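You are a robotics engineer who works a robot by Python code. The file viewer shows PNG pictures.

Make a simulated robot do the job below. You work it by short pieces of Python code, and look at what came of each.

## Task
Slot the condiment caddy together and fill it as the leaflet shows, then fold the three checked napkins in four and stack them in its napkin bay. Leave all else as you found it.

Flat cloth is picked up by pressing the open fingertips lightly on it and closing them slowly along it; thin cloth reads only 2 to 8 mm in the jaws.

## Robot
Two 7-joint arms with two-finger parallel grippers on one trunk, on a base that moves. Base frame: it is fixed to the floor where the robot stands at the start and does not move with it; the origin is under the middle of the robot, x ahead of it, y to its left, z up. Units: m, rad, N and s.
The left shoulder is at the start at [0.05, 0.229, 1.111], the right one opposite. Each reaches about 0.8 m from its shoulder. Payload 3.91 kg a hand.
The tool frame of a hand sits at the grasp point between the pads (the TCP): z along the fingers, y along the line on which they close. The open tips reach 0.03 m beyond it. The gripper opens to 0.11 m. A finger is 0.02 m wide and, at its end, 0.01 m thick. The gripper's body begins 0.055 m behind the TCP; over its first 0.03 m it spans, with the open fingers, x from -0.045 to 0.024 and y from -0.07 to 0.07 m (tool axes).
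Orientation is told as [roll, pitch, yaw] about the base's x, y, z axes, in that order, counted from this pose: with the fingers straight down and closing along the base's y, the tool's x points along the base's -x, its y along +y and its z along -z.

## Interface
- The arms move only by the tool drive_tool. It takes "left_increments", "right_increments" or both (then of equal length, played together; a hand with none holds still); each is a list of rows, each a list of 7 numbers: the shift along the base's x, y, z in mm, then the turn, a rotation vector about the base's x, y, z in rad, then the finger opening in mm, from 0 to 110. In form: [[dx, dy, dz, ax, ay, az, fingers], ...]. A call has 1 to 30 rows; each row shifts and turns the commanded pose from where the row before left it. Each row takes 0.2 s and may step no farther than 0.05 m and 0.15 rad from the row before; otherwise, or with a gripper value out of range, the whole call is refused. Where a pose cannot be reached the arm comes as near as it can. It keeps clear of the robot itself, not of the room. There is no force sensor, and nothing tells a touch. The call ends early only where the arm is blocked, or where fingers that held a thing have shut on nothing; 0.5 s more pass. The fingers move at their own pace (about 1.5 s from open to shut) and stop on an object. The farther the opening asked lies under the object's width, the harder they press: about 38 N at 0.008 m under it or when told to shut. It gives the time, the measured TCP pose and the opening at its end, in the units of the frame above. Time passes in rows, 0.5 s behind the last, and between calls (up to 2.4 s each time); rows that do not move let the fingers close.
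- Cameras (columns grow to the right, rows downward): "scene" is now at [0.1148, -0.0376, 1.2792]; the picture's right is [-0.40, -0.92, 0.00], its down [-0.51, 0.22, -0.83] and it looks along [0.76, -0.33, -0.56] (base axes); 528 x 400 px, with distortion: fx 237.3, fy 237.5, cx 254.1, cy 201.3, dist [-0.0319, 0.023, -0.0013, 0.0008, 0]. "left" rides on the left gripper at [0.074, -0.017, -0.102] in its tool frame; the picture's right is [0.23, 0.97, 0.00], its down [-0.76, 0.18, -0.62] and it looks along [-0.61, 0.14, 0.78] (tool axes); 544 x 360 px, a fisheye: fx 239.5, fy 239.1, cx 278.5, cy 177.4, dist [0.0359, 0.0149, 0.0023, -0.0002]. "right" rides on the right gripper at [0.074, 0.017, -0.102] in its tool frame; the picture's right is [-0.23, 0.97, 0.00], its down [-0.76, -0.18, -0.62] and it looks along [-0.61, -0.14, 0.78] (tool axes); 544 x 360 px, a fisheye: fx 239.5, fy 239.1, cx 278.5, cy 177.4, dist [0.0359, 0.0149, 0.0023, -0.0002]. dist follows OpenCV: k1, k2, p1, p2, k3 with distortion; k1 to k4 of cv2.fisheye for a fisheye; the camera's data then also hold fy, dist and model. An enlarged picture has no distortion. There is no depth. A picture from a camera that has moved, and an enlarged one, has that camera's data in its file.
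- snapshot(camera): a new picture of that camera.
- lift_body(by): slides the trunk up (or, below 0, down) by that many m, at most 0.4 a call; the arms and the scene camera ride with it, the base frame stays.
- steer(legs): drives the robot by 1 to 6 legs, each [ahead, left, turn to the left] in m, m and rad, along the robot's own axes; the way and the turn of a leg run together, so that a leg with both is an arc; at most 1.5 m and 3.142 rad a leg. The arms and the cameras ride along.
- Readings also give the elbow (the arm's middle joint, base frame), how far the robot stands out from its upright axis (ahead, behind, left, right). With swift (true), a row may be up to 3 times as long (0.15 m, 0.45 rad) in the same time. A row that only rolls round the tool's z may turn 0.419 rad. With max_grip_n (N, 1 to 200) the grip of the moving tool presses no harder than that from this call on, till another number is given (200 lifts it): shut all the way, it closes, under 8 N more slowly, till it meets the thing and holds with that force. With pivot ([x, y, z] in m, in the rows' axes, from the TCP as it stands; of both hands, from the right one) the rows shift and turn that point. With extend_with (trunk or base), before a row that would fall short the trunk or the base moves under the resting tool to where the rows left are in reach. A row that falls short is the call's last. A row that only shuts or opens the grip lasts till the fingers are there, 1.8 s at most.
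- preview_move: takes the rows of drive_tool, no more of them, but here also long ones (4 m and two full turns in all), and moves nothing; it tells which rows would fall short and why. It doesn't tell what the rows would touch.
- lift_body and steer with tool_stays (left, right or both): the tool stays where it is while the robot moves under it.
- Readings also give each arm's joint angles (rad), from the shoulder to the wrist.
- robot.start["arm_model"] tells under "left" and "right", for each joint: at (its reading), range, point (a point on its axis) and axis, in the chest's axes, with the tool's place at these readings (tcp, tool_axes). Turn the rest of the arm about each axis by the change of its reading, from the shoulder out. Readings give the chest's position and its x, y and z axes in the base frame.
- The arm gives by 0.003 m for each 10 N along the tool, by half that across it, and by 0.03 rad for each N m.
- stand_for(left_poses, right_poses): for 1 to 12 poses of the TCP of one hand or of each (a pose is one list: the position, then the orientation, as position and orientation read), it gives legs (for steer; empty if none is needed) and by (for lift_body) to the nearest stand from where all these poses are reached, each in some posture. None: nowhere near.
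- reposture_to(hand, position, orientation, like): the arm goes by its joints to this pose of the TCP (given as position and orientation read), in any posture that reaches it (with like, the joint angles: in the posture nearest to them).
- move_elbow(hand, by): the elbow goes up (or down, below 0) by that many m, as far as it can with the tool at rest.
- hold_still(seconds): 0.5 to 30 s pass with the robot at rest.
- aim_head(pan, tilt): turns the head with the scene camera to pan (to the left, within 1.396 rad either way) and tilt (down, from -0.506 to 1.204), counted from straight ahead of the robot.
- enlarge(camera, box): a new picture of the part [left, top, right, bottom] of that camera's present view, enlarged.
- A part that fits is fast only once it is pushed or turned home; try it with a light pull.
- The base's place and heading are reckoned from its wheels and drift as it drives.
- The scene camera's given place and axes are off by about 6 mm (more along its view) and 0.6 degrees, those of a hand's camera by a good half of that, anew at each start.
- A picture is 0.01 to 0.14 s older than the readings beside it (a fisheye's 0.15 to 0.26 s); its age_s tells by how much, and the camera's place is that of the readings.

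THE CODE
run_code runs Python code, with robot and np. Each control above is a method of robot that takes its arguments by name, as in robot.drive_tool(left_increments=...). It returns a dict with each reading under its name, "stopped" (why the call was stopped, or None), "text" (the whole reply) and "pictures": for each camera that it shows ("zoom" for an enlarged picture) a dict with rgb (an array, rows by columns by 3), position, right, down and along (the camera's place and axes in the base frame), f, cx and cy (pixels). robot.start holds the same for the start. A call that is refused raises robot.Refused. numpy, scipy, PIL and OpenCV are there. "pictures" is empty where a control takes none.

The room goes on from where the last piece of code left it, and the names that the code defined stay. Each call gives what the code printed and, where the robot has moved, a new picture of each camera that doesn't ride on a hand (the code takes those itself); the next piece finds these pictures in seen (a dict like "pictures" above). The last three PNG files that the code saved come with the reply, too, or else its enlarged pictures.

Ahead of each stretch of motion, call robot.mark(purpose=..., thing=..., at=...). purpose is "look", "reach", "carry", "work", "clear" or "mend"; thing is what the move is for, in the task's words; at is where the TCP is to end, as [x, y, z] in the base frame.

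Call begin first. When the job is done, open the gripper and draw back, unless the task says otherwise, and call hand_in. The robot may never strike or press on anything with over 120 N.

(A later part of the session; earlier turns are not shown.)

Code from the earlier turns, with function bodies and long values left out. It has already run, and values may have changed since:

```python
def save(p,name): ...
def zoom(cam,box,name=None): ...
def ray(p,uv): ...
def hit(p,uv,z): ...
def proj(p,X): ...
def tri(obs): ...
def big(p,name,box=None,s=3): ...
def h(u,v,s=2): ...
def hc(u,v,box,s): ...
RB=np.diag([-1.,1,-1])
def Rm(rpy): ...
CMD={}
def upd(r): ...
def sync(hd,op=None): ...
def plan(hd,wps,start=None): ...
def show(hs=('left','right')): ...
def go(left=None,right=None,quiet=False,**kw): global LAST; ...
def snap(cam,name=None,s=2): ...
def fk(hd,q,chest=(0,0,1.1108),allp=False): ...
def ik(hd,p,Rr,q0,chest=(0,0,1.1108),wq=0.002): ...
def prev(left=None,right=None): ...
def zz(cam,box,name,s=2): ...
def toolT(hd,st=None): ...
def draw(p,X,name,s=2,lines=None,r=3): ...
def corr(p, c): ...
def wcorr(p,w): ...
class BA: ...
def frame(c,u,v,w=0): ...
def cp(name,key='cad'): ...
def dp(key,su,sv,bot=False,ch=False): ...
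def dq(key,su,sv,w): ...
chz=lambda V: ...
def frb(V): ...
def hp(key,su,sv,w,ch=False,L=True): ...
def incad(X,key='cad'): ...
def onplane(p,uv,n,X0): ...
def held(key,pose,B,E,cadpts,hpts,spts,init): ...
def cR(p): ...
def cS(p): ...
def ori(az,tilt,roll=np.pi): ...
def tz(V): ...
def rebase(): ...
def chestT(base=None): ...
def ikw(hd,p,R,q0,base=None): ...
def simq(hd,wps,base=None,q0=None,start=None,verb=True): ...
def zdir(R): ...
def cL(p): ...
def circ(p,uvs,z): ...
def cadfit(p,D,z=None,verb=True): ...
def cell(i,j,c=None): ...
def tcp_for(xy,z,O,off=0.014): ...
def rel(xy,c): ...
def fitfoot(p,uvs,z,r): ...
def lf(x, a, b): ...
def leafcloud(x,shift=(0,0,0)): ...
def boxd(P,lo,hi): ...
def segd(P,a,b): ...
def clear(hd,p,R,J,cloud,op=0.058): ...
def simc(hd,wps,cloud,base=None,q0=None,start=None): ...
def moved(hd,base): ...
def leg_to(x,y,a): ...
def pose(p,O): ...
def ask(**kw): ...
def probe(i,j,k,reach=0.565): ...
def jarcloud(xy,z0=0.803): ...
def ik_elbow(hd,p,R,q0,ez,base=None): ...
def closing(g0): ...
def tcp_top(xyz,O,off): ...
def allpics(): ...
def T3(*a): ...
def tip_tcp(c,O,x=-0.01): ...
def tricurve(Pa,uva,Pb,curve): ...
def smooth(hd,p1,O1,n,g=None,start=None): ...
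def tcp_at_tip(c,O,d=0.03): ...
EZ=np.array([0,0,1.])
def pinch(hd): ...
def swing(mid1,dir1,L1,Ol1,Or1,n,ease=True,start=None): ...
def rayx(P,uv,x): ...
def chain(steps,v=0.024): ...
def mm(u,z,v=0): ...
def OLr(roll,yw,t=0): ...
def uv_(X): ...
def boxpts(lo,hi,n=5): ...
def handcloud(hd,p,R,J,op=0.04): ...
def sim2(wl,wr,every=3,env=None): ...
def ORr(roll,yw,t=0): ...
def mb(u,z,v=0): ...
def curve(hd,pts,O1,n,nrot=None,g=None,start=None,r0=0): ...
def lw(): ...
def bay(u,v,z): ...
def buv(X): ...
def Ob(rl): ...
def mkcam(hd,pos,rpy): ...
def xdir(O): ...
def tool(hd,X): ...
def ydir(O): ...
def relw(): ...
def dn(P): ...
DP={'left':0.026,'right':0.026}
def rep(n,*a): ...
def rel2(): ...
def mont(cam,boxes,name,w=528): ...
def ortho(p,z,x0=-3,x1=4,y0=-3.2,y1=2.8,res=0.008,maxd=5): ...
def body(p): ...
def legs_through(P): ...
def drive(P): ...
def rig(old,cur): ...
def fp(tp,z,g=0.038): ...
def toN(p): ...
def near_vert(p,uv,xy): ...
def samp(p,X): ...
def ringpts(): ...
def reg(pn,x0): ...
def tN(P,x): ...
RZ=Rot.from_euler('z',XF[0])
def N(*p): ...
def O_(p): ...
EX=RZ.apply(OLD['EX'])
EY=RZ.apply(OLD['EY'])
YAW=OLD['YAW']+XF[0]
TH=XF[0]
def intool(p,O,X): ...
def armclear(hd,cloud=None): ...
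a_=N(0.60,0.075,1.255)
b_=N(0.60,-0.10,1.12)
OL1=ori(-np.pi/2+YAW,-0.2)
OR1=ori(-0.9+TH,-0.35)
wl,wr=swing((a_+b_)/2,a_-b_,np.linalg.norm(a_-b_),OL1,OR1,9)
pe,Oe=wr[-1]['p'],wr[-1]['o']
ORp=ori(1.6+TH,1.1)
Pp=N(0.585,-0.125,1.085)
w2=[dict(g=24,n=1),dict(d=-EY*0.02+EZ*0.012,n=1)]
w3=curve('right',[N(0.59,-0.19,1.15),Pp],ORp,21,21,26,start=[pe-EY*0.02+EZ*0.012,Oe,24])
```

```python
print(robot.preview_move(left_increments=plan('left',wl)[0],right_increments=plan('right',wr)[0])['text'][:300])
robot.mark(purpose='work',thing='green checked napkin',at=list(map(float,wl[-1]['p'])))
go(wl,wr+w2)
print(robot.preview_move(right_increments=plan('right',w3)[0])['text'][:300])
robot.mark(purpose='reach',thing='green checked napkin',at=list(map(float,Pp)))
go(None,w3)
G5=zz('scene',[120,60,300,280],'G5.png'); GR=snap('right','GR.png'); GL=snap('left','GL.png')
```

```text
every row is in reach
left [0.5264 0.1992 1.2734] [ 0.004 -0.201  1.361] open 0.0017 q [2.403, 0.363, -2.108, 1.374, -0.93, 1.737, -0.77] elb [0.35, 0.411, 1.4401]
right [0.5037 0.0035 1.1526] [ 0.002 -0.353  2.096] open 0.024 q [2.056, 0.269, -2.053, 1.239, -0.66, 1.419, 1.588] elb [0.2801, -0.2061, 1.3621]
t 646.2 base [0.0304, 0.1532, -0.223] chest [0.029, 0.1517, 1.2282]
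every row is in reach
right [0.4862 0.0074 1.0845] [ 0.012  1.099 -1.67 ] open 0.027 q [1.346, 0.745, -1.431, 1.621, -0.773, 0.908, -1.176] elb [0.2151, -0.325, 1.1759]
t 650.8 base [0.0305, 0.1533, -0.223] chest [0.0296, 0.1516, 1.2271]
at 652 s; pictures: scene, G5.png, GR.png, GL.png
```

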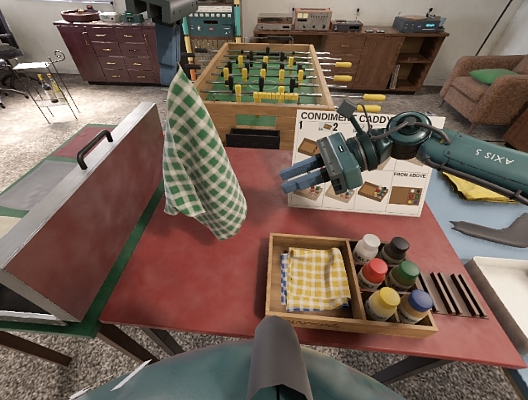

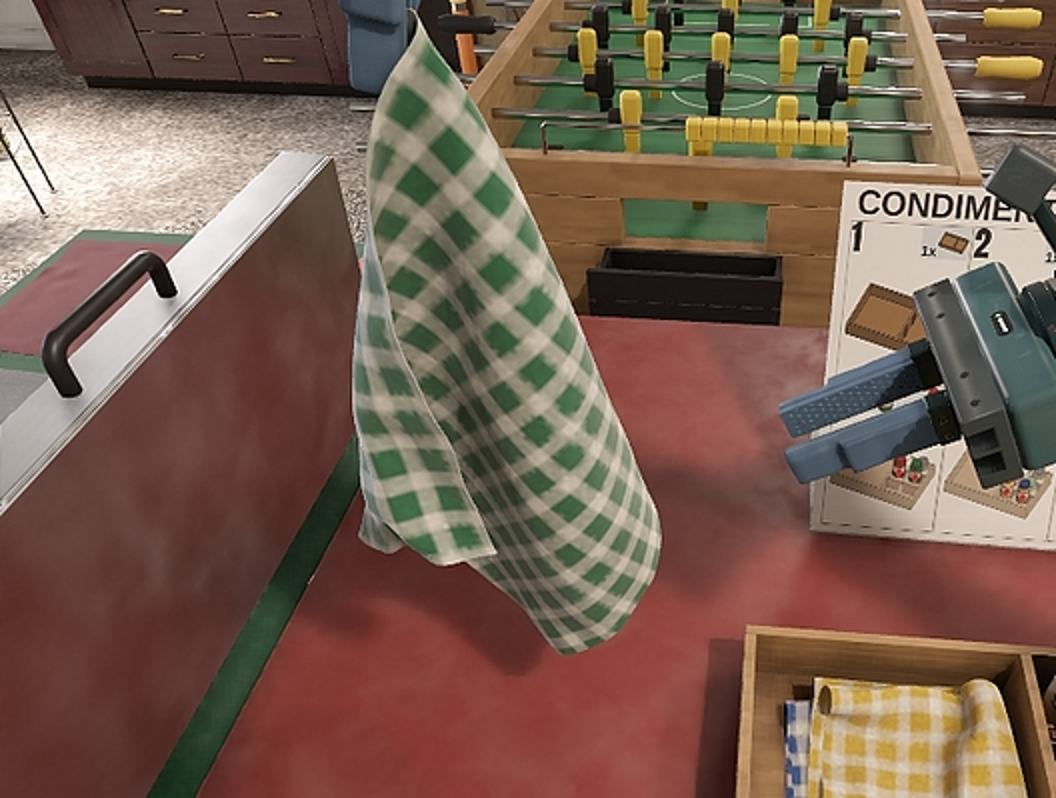

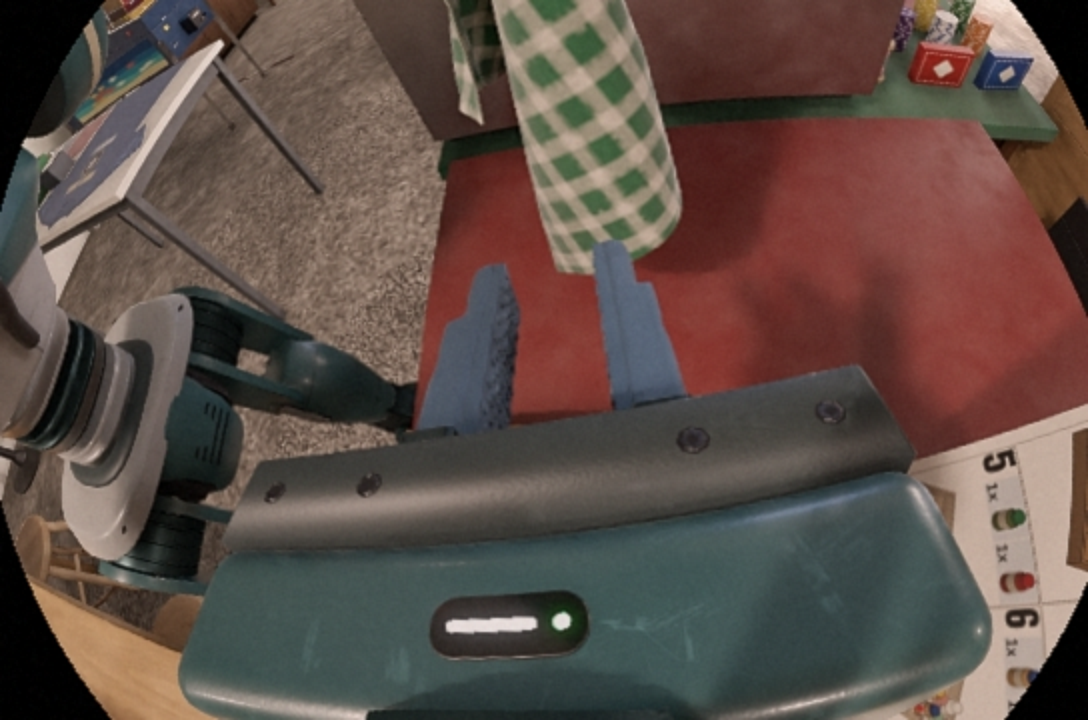

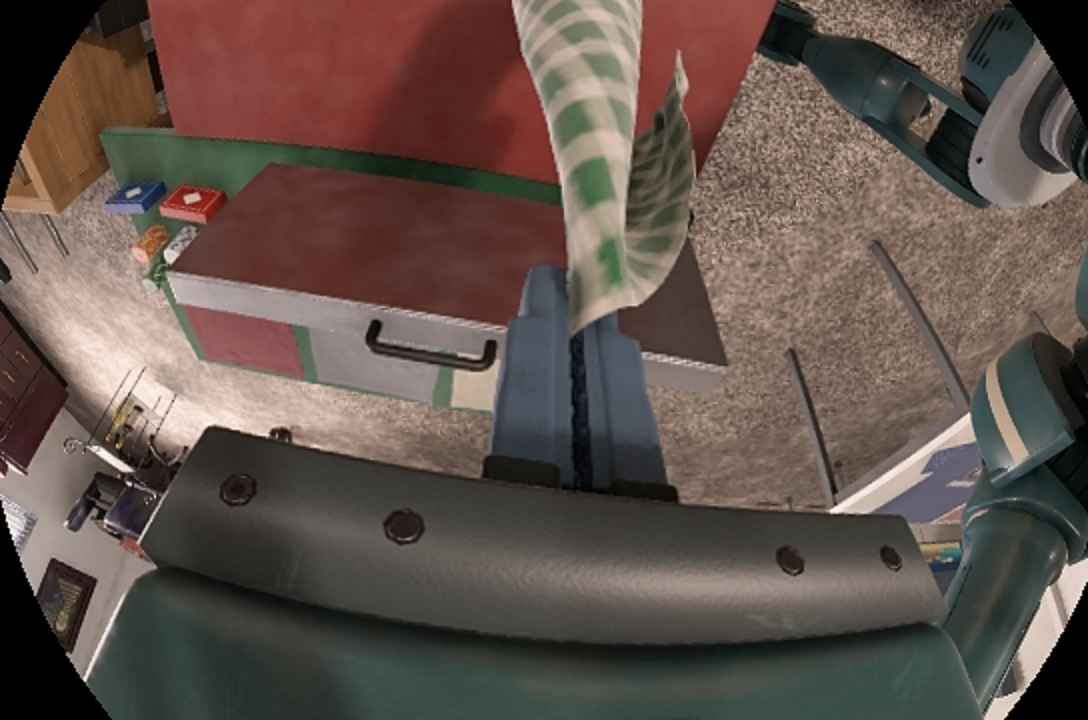

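```python
r=robot.hold_still(seconds=3); upd(r)
G5=zz('scene',[155,150,245,240],'G5.png'); GRz=zz('right',[195,0,305,110],'GRz.png'); GLz=zz('left',[280,0,390,130],'GLz.png')
```

```text
at 657 s; pictures: scene, G5.png, GRz.png, GLz.png
```

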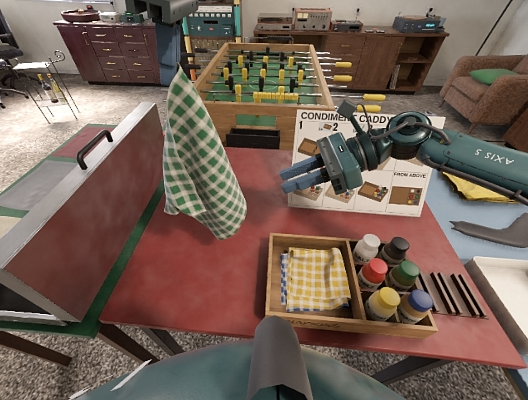

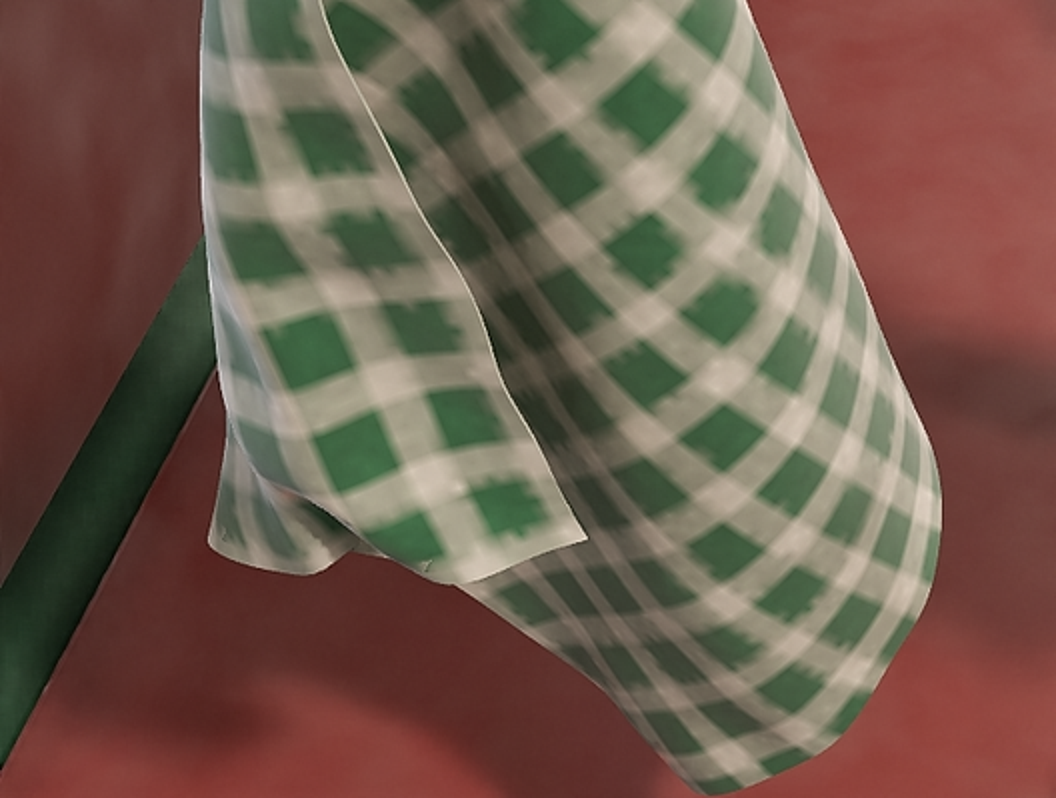

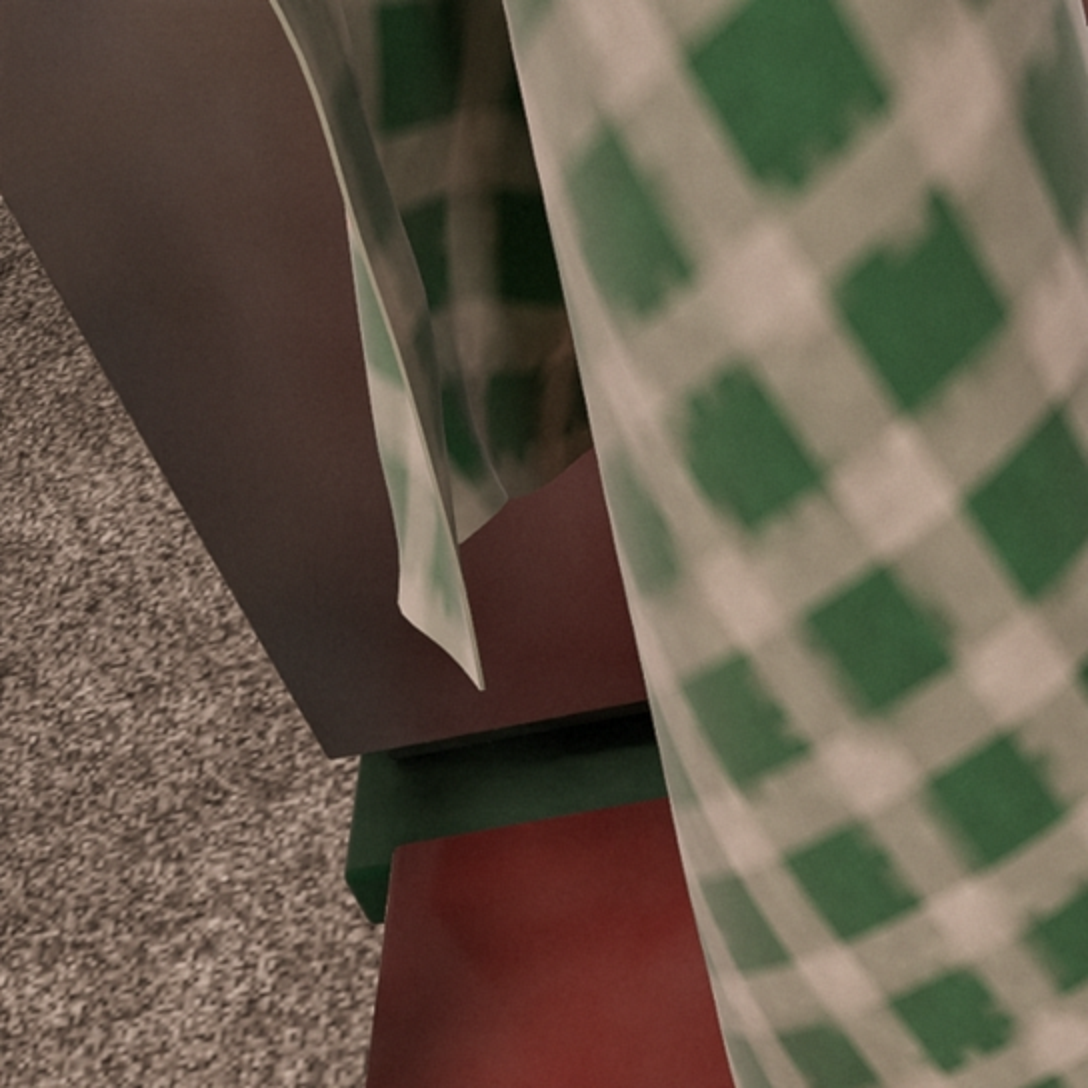

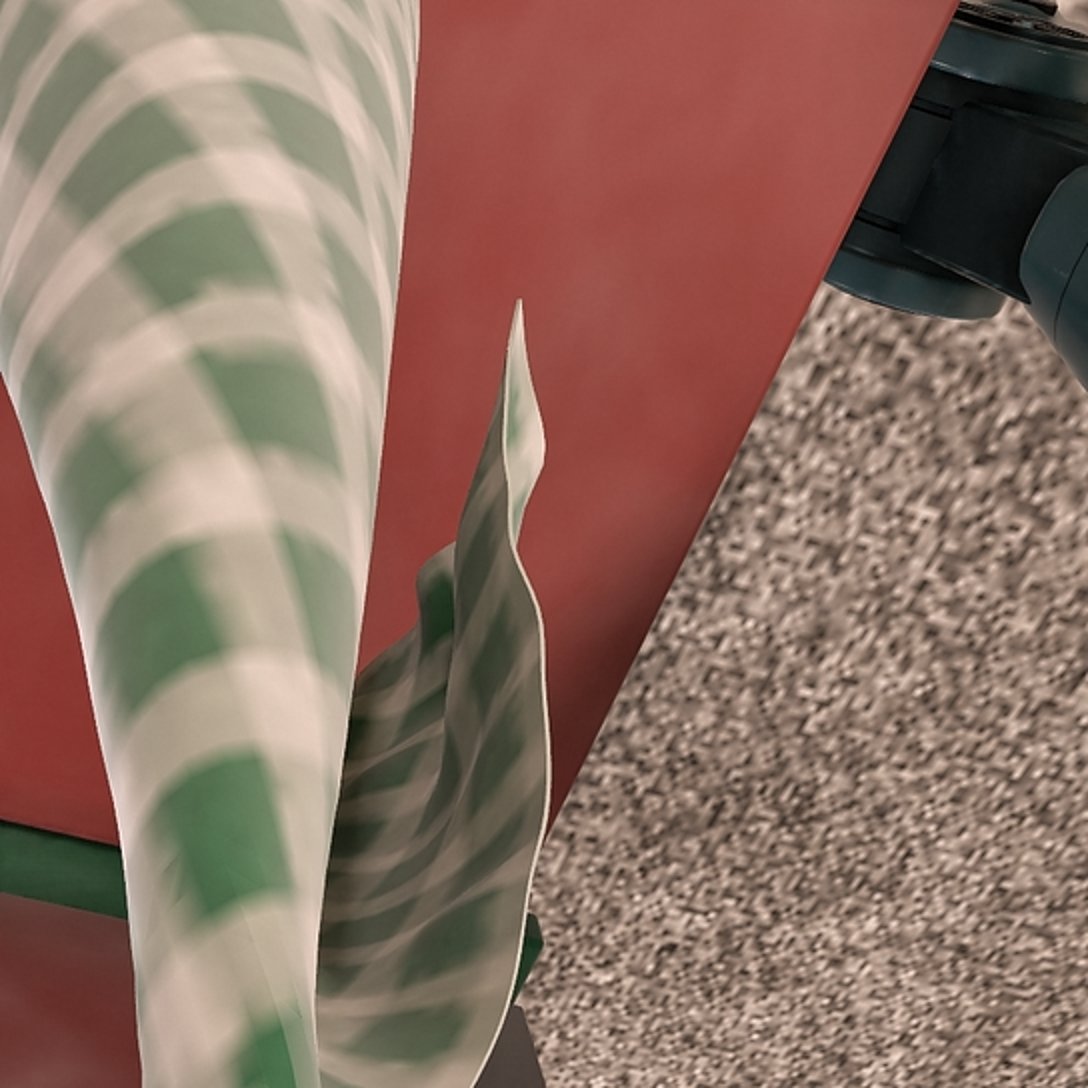

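```python
a=cS(G5); b=cR(GRz); c=cL(GLz)
Ak,e=T3((a,(587,540)),(b,(483,690)),(c,(520,298))); print('A',O_(Ak),e, 'dist to pinch',np.linalg.norm(Ak-pinch('left')))
FP=[Ak]
cAB=[(483,690),(460,545),(425,440),(385,320),(345,195),(310,80),(270,0)]
for uv in [(545,465),(503,380),(465,280),(410,195),(365,100)]:
    X,e,q=tricurve(a,uv,b,cAB); print('AB',O_(X),e,q.round()); FP.append(X)
X,e=T3((a,(460,585)),(b,(400,607)),(c,(545,450))); print('AD',O_(X),e); FP.append(X)
FP=np.array(FP)
# near silhouette of the big fold
cF=[(505,0),(540,160),(590,440),(640,660),(690,900),(735,1085)]
for uv in [(600,330),(640,450),(680,600),(700,790)]:
    X,e,q=tricurve(a,uv,b,cF); print('fold',O_(X),e,q.round())
print(O_(pinch('left')))
```

```text
A [0.5395 0.043  1.0323] [0.0022, 0.0013, 0.0029] dist to pinch 0.23297228946658868
AB [0.5427 0.0519 1.0509] [0.0, 0.0] [457. 536.]
AB [0.5432 0.0568 1.0748] [0.0001, 0.0001] [390. 335.]
AB [0.5445 0.0603 1.1007] [0.0, 0.0] [308.  77.]
AB [0.546  0.0658 1.1125] [0.0068, 0.0068] [270.   0.]
AB [0.5501 0.0689 1.1209] [0.0166, 0.0166] [270.   0.]
AD [0.5258 0.0664 1.0319] [0.0035, 0.0012, 0.0043]
fold [0.5667 0.0416 1.068 ] [0.0, 0.0] [586. 417.]
fold [0.5643 0.0369 1.0342] [0.0, 0.0] [644. 680.]
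fold [0.5603 0.0325 0.9874] [0.0001, 0.0001] [701. 946.]
fold [0.5506 0.0379 0.9349] [0.009, 0.009] [ 735. 1085.]
[0.6   0.075 1.255]
at 657 s; pictures: none, as the robot has not moved
```

```python
OG=ori(1.62+TH,1.2); T=OG.as_matrix()@RB; print(RZ.inv().apply(ydir(OG)).round(2))
sgn=np.sign(ydir(OG)@EX)
PG=Ak-T@np.array([-0.009,sgn*0.004,0.009]); print(O_(PG)); print((intool(PG,OG,FP)*1000).round().astype(int).tolist())
wr=smooth('right',PG-zdir(OG)*0.045,OG,8,g=22)
sim2([dict(n=1)],wr+[dict(p=PG,n=3)],3)
print(robot.preview_move(right_increments=plan('right',wr+[dict(p=PG,n=3)])[0])['text'][:500])
```

```text
[1.   0.05 0.  ]
[0.5358 0.0377 1.044 ]
[[-9, 4, 9], [11, 8, 10], [36, 8, 6], [61, 10, 0], [74, 12, 1], [83, 16, 1], [-1, -9, 32]]
3 L [0.528 0.199 1.274] [ 2.4  0.4 -2.1  1.4 -0.9  1.7 -0.8] R [0.476 0.046 1.077] [ 1.3  0.7 -1.5  1.7 -0.8  0.8 -1.1] err 0.0 hh 0.142 cam Lenv 0.241 upper Renv 0.192 box
6 L [0.528 0.199 1.274] [ 2.4  0.4 -2.1  1.4 -0.9  1.7 -0.8] R [0.46  0.115 1.064] [ 1.3  0.6 -1.5  1.7 -0.9  0.6 -1.1] err 0.0 hh 0.134 cam Lenv 0.241 upper Renv 0.185 box
9 L [0.528 0.199 1.274] [ 2.4  0.4 -2.1  1.4 -0.9  1.7 -0.8] R [0.457 0.147 1.055] [ 1.3  0.5 -1.5  1.7 -0.9  0.6 -1.1] err 0.0 hh 0.115 fing Lenv 0.241 upper Renv 0.176 box
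11 L [0.528 0.199 1.274] [ 2.4  0.4 -2.1  1.4 -0.9  1.7 -0.8] R [0.459 0.175 1.044] [ 1.3  0.4 -1.6  1.7 -0.9  0.5 -1. ] err 0.0 hh 0.096 fing Lenv 0.241 upper Renv 0.170 box
every row is in reach
at 657 s; pictures: scene
```

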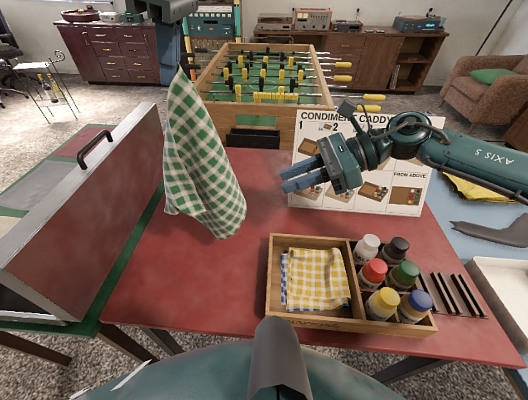

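```python
def hitx(p,uv,x):
    d=RZ.inv().apply(ray(p,uv)[0]); o=O_(p['position']); return (o+d*(x-o[0])/d[0]).round(4)
for uv in [(750,10),(820,180),(880,330),(940,480),(925,610),(830,745),(710,792)]:
    print(uv,[hitx(a,h(*uv),x).tolist() for x in (0.58,0.60)])
GRf=snap('right','GRf.png')
Xs=[N(hitx(a,h(*uv),x)) for uv in [(820,180),(880,330),(940,480),(925,610),(830,745),(710,792)] for x in (0.57,0.59,0.61)]
draw(cR(GRf),np.array(Xs),'GRf.png')
print((intool(PG,OG,np.array(Xs))*1000).round().astype(int).tolist())
```

```text
(750, 10) [[0.58, 0.0045, 1.1402], [0.6, 0.0078, 1.1271]]
(820, 180) [[0.58, -0.0066, 1.0989], [0.6, -0.0039, 1.0835]]
(880, 330) [[0.58, -0.0174, 1.0573], [0.6, -0.0153, 1.0395]]
(940, 480) [[0.58, -0.0297, 1.0097], [0.6, -0.0284, 0.9891]]
(925, 610) [[0.58, -0.0248, 0.9621], [0.6, -0.0232, 0.9388]]
(830, 745) [[0.58, 0.0028, 0.9047], [0.6, 0.006, 0.8781]]
(710, 792) [[0.58, 0.0381, 0.8819], [0.6, 0.0433, 0.8539]]
[[41, 32, -67], [28, 52, -60], [14, 72, -52], [0, 31, -62], [-16, 52, -54], [-33, 72, -47], [-48, 31, -56], [-67, 51, -48], [-86, 71, -41], [-89, 31, -35], [-110, 51, -26], [-132, 71, -17], [-131, 32, 10], [-155, 53, 22], [-179, 73, 34], [-139, 34, 50], [-164, 54, 64], [-188, 75, 78]]
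at 657 s; pictures: GRf.png
```

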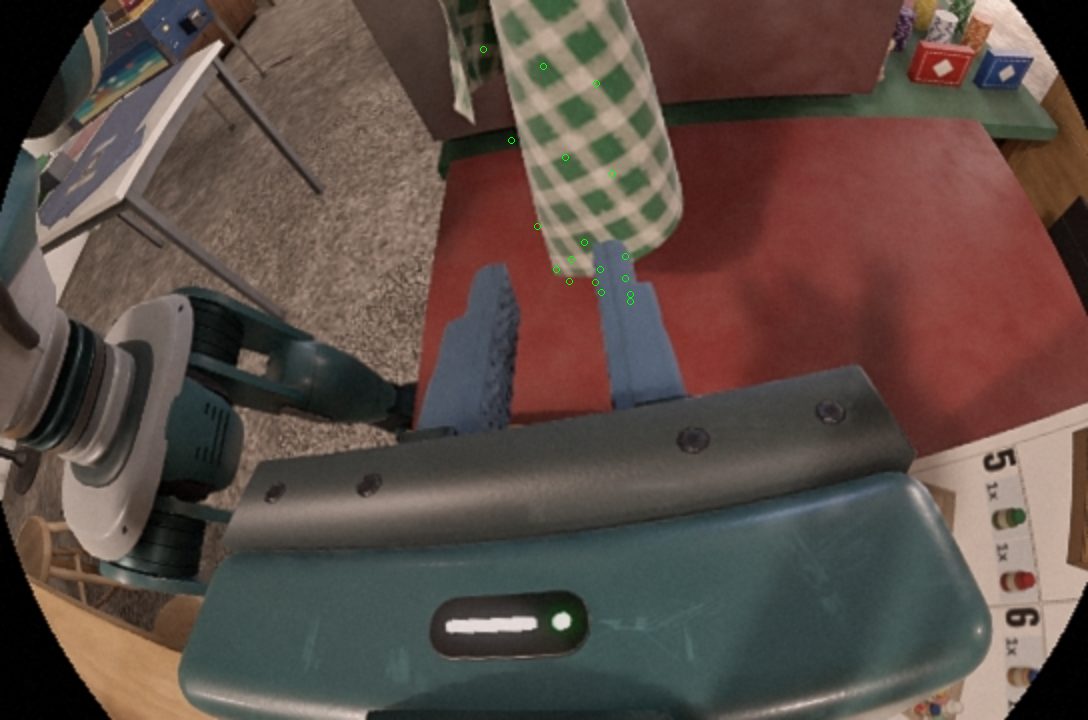

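```python
OG=ori(1.52+TH,1.2); T=OG.as_matrix()@RB
PG=Ak-T@np.array([-0.009,0.005,0.009]); print(O_(PG)); print((intool(PG,OG,FP)*1000).round().astype(int).tolist())
Pq=PG-zdir(OG)*0.04
wr=curve('right',[N(0.538,-0.07,1.075),Pq],OG,9,7,24)
robot.mark(purpose='reach',thing='green checked napkin',at=list(map(float,PG)))
go(None,wr)
G5=zz('scene',[170,160,260,240],'G5.png'); GRz=zz('right',[210,50,340,180],'GRz.png'); GLz=zz('left',[280,0,390,130],'GLz.png')
```

```text
[0.5342 0.0381 1.044 ]
[[-9, 5, 9], [12, 8, 11], [36, 8, 7], [61, 9, 1], [74, 10, 2], [83, 14, 1], [-1, -10, 30]]
right [0.4518 0.1394 1.0586] [ 0.01   1.201 -1.755] open 0.024 q [1.325, 0.559, -1.592, 1.826, -1.007, 0.414, -0.883] elb [0.2541, -0.285, 1.16]
t 658.9 base [0.0305, 0.1533, -0.223] chest [0.0293, 0.1516, 1.2271]
at 659 s; pictures: scene, G5.png, GRz.png, GLz.png
```

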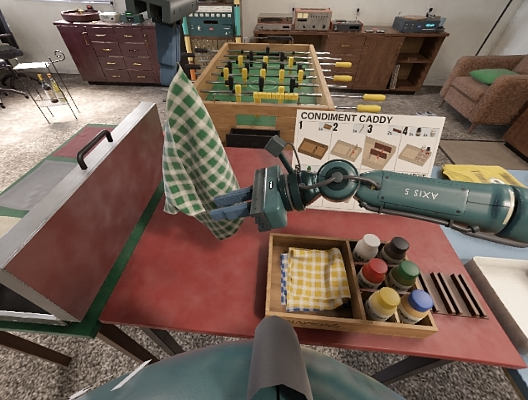

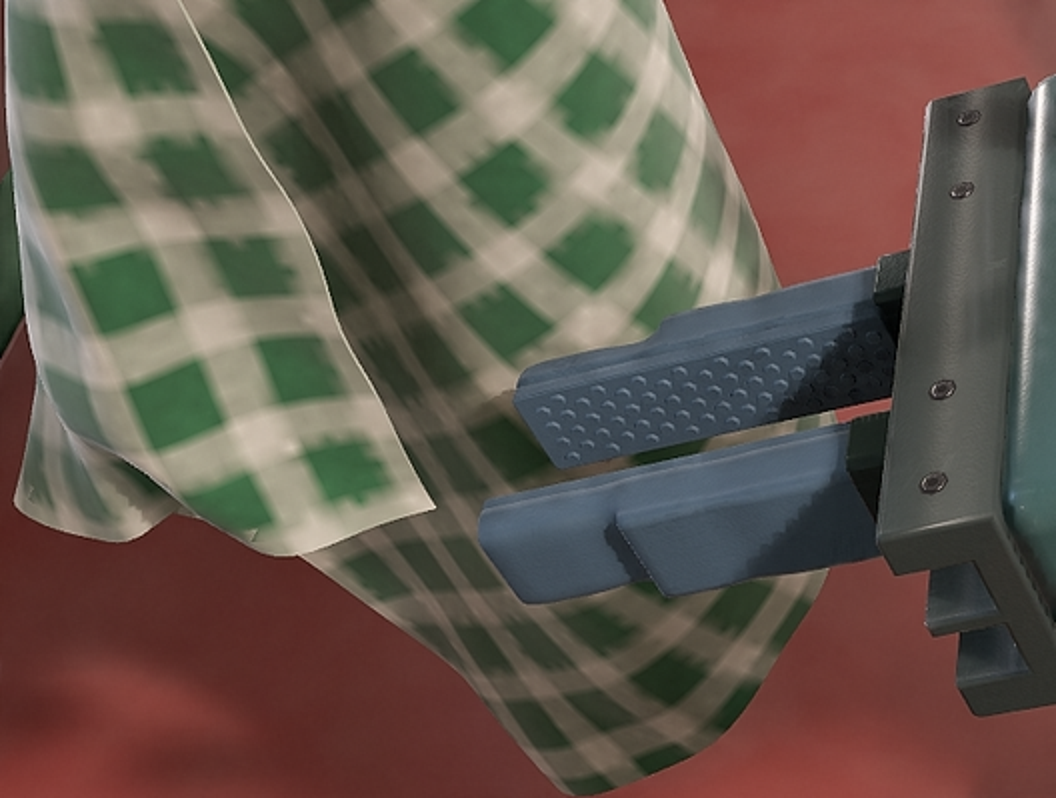

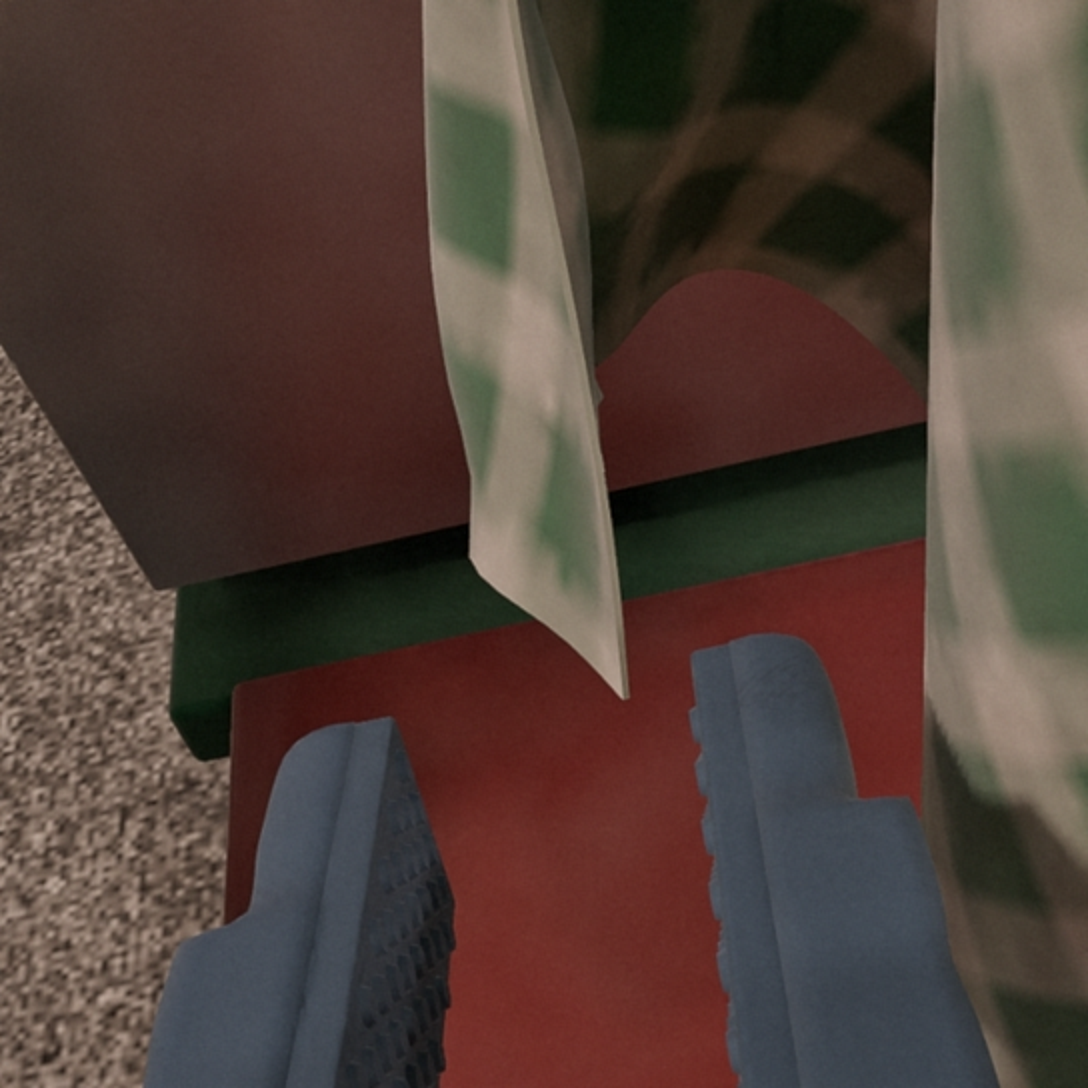

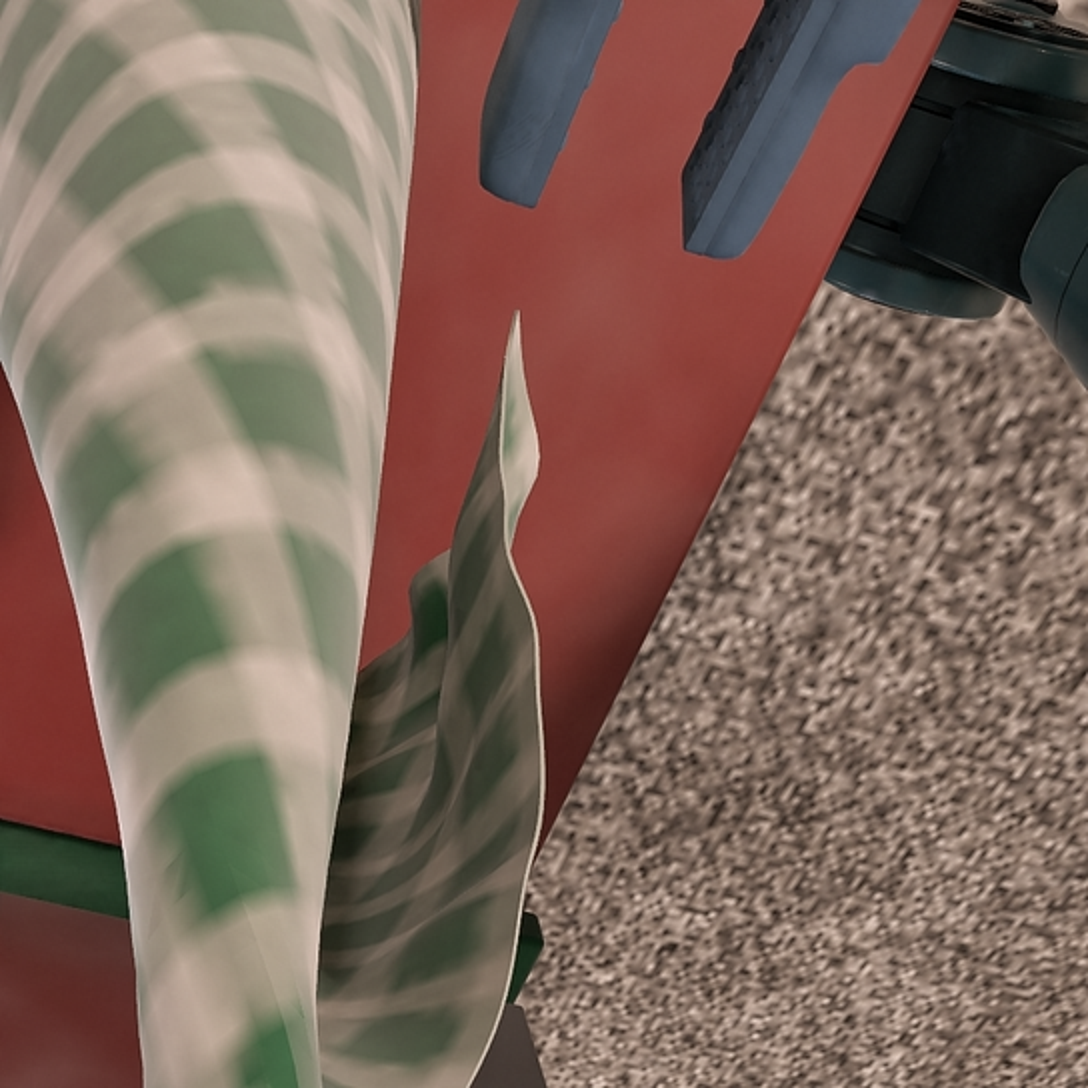

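```python
a=cS(G5); b=cR(GRz); c=cL(GLz)
A2,e=T3((a,(436,508)),(b,(626,698)),(c,(517,311))); print(O_(A2),e,tool('right',A2))
for u1,u2,u3 in [((514,393),(692,652),(532,208)),((482,503),(392,717),(686,250))]:
    X,e=T3((a,u1),(b,u2),(c,u3)); print(tool('right',X),e)
```

```text
[0.5395 0.0453 1.0344] [0.0025, 0.0036, 0.0038] [-0.0065  0.0039  0.0502]
[0.0093 0.0123 0.0256] [0.0026, 0.003, 0.0041]
[ 0.0079 -0.0137  0.0271] [0.0029, 0.0037, 0.0045]
at 659 s; pictures: none, as the robot has not moved
```

```python
PG2=CMD['right'][0]+zdir(OG)*0.043+xdir(OG)*0.0035
go(None,smooth('right',PG2,OG,5)+[dict(g=14,n=1),dict(g=0,n=1)])
G5=zz('scene',[150,150,260,240],'G5.png'); GRz=zz('right',[210,50,340,180],'GRz.png')
```

```text
right [0.4593 0.18   1.0459] [ 0.016  1.201 -1.751] open 0.0017 q [1.351, 0.429, -1.663, 1.749, -1.016, 0.332, -0.855] elb [0.2791, -0.253, 1.1619]
t 661.3 base [0.0305, 0.1533, -0.223] chest [0.0293, 0.1516, 1.2268]
at 662 s; pictures: scene, G5.png, GRz.png
```

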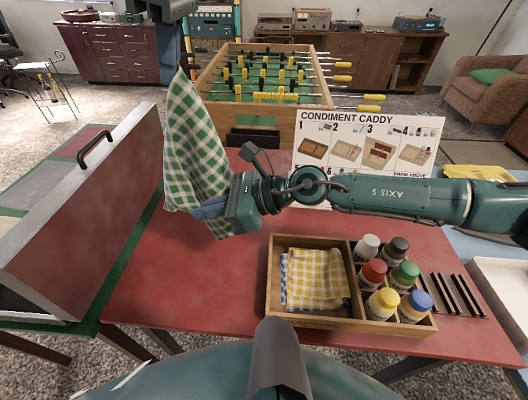

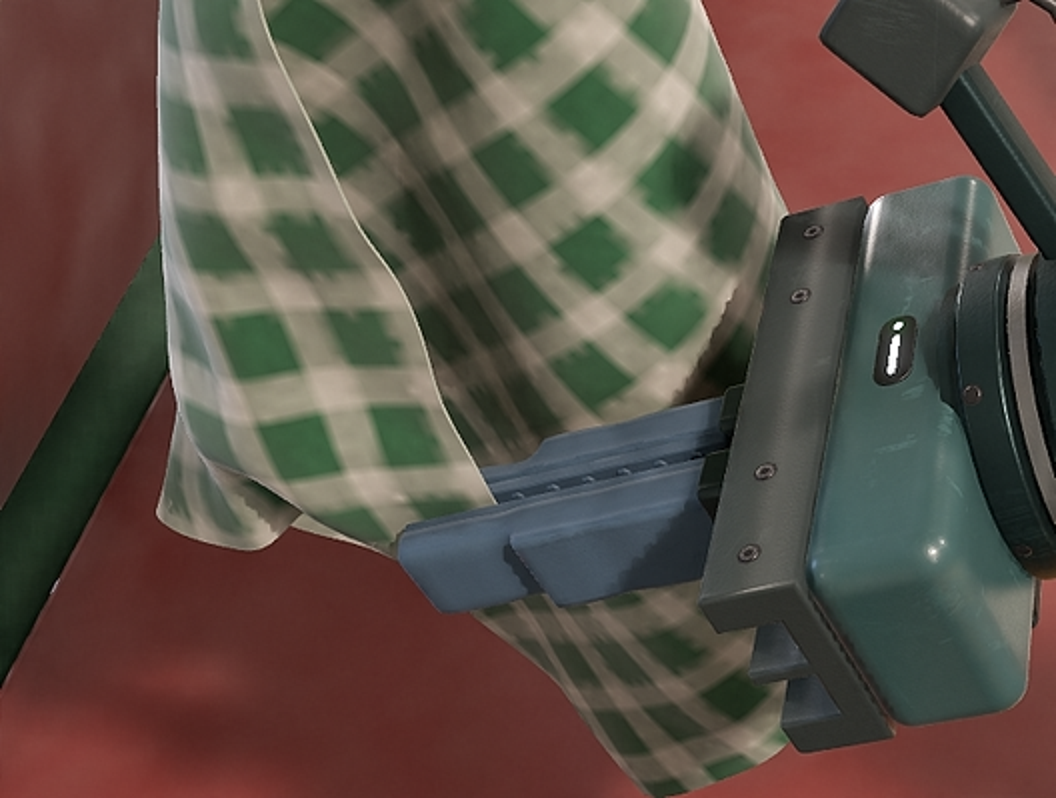

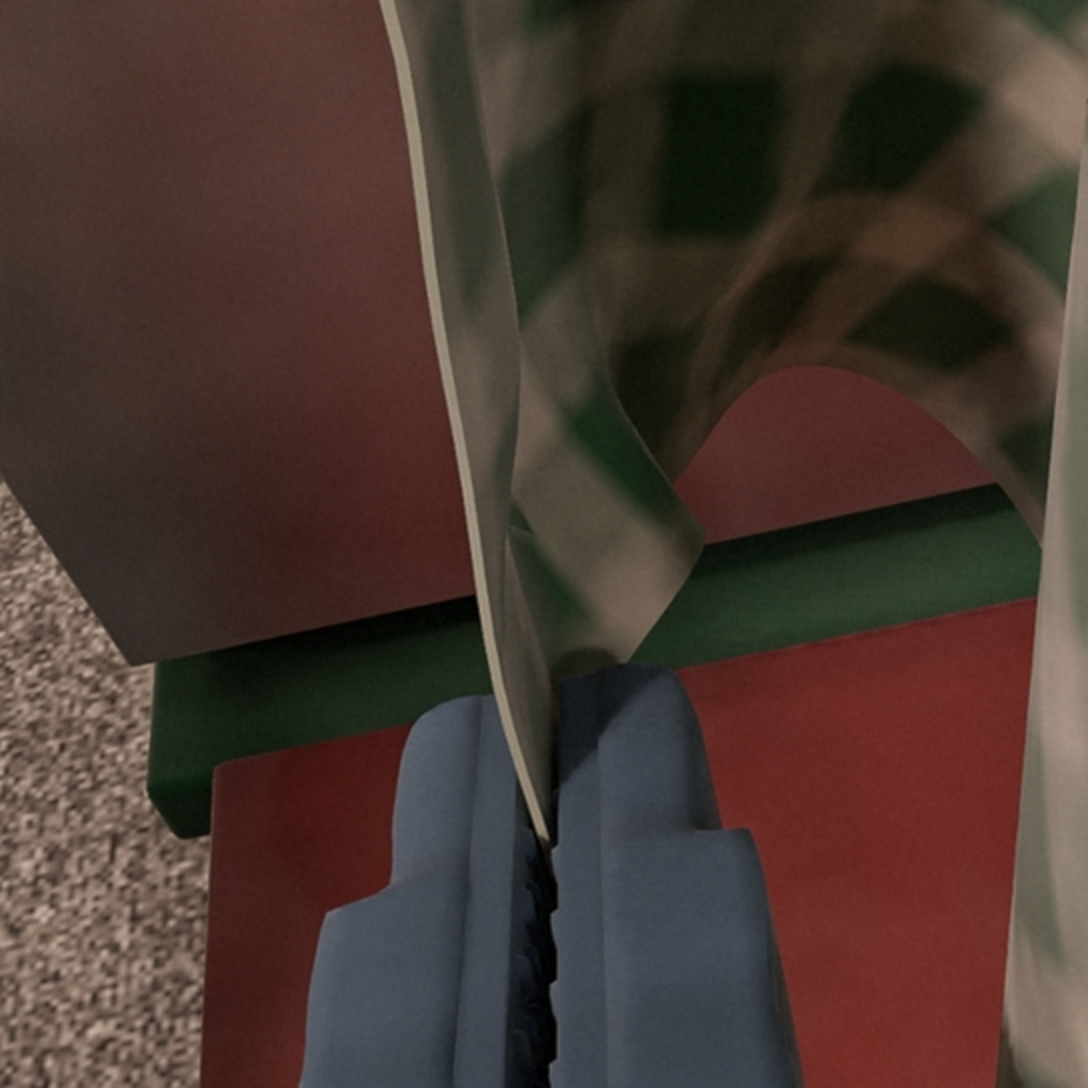

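```python
DP['left']=0.019; DP['right']=0.019
print(np.linalg.norm(pinch('left')-pinch('right')))
OL1=OLr(0,YAW,-0.12); OR1=ORr(0,YAW,0.1)
wl,wr=swing(mm(0.0,1.15,0.004),EY,0.243,OL1,OR1,14)
sim2(wl,wr,3)
print(robot.preview_move(left_increments=plan('left',wl)[0],right_increments=plan('right',wr)[0])['text'][:500])
```

```text
0.22573575873486934
3 L [0.522 0.232 1.27 ] [ 2.4  0.5 -2.1  1.5 -1.   1.7 -0.8] R [0.444 0.16  1.054] [ 1.6  0.4 -1.9  1.8 -1.1  0.3 -0.6] err 0.0 hh 0.099 fing Lenv 0.240 upper Renv 0.176 box
6 L [0.509 0.278 1.253] [ 2.5  0.6 -2.2  1.6 -1.   1.7 -0.8] R [0.427 0.134 1.076] [ 1.9  0.4 -2.   1.9 -1.1  0.5 -0.4] err 0.0 hh 0.085 cam Lenv 0.205 fing Renv 0.199 box
9 L [0.489 0.321 1.22 ] [ 2.5  0.8 -2.2  1.8 -1.1  1.7 -0.8] R [0.414 0.115 1.114] [ 2.1  0.3 -2.   1.9 -1.   0.8 -0.3] err 0.0 hh 0.051 cam Lenv 0.164 fing Renv 0.217 fing
12 L [0.467 0.344 1.185] [ 2.5  0.9 -2.3  2.  -1.1  1.6 -0.7] R [0.408 0.111 1.152] [ 2.2  0.2 -1.9  1.8 -0.9  1.1 -0.3] err 0.0 hh 0.026 cam Lenv 0.135 fing Renv 0.248 fing
14 L [0.457 0.351 1.169] [ 2.5  1.  -2.3  2.  -1.2  1.6 -0.7] R [0.406 0.113 1.169] [ 2.3  0.1 -1.9  1.7 -0.9  1.2 -0.3] err 0.0 hh 0.015 cam Lenv 0.119 fing Renv 0.281 fing
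every row is in reach
at 662 s; pictures: scene
```

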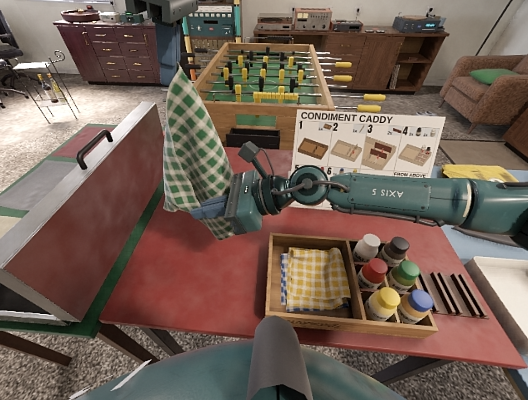

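```python
OL1=OLr(0,YAW,-0.05); OR1=ORr(0,YAW,0.17)
wl,wr=swing(mm(0.0,1.15,0.004),EY,0.245,OL1,OR1,14)
sim2(wl,wr,7)
robot.mark(purpose='work',thing='green checked napkin',at=list(map(float,wr[-1]['p'])))
go(wl,wr)
G5=zz('scene',[50,110,290,330],'G5.png'); GR=snap('right','GR.png'); GL=snap('left','GL.png')
```

```text
7 L [0.503 0.295 1.244] [ 2.5  0.7 -2.2  1.7 -1.   1.7 -0.8] R [0.421 0.125 1.087] [ 2.   0.4 -2.   1.9 -1.1  0.6 -0.3] err 0.0 hh 0.084 cam Lenv 0.190 fing Renv 0.176 box
14 L [0.458 0.353 1.169] [ 2.5  1.  -2.3  2.  -1.1  1.6 -0.7] R [0.406 0.111 1.169] [ 2.3  0.2 -1.9  1.7 -0.9  1.2 -0.3] err 0.0 hh 0.035 cam Lenv 0.119 fing Renv 0.225 fing
left [0.457  0.3531 1.1684] [ 0.    -0.049  1.363] open 0.0017 q [2.47, 1.072, -2.185, 2.042, -1.164, 1.618, -0.716] elb [0.2941, 0.5982, 1.3469]
right [0.4067 0.1111 1.1687] [ 0.     0.173 -1.777] open 0.0017 q [2.265, 0.194, -1.923, 1.731, -0.859, 1.154, -0.276] elb [0.2538, -0.1759, 1.4179]
t 664.9 base [0.0305, 0.1533, -0.223] chest [0.0294, 0.1513, 1.2266]
at 666 s; pictures: scene, G5.png, GR.png, GL.png
```

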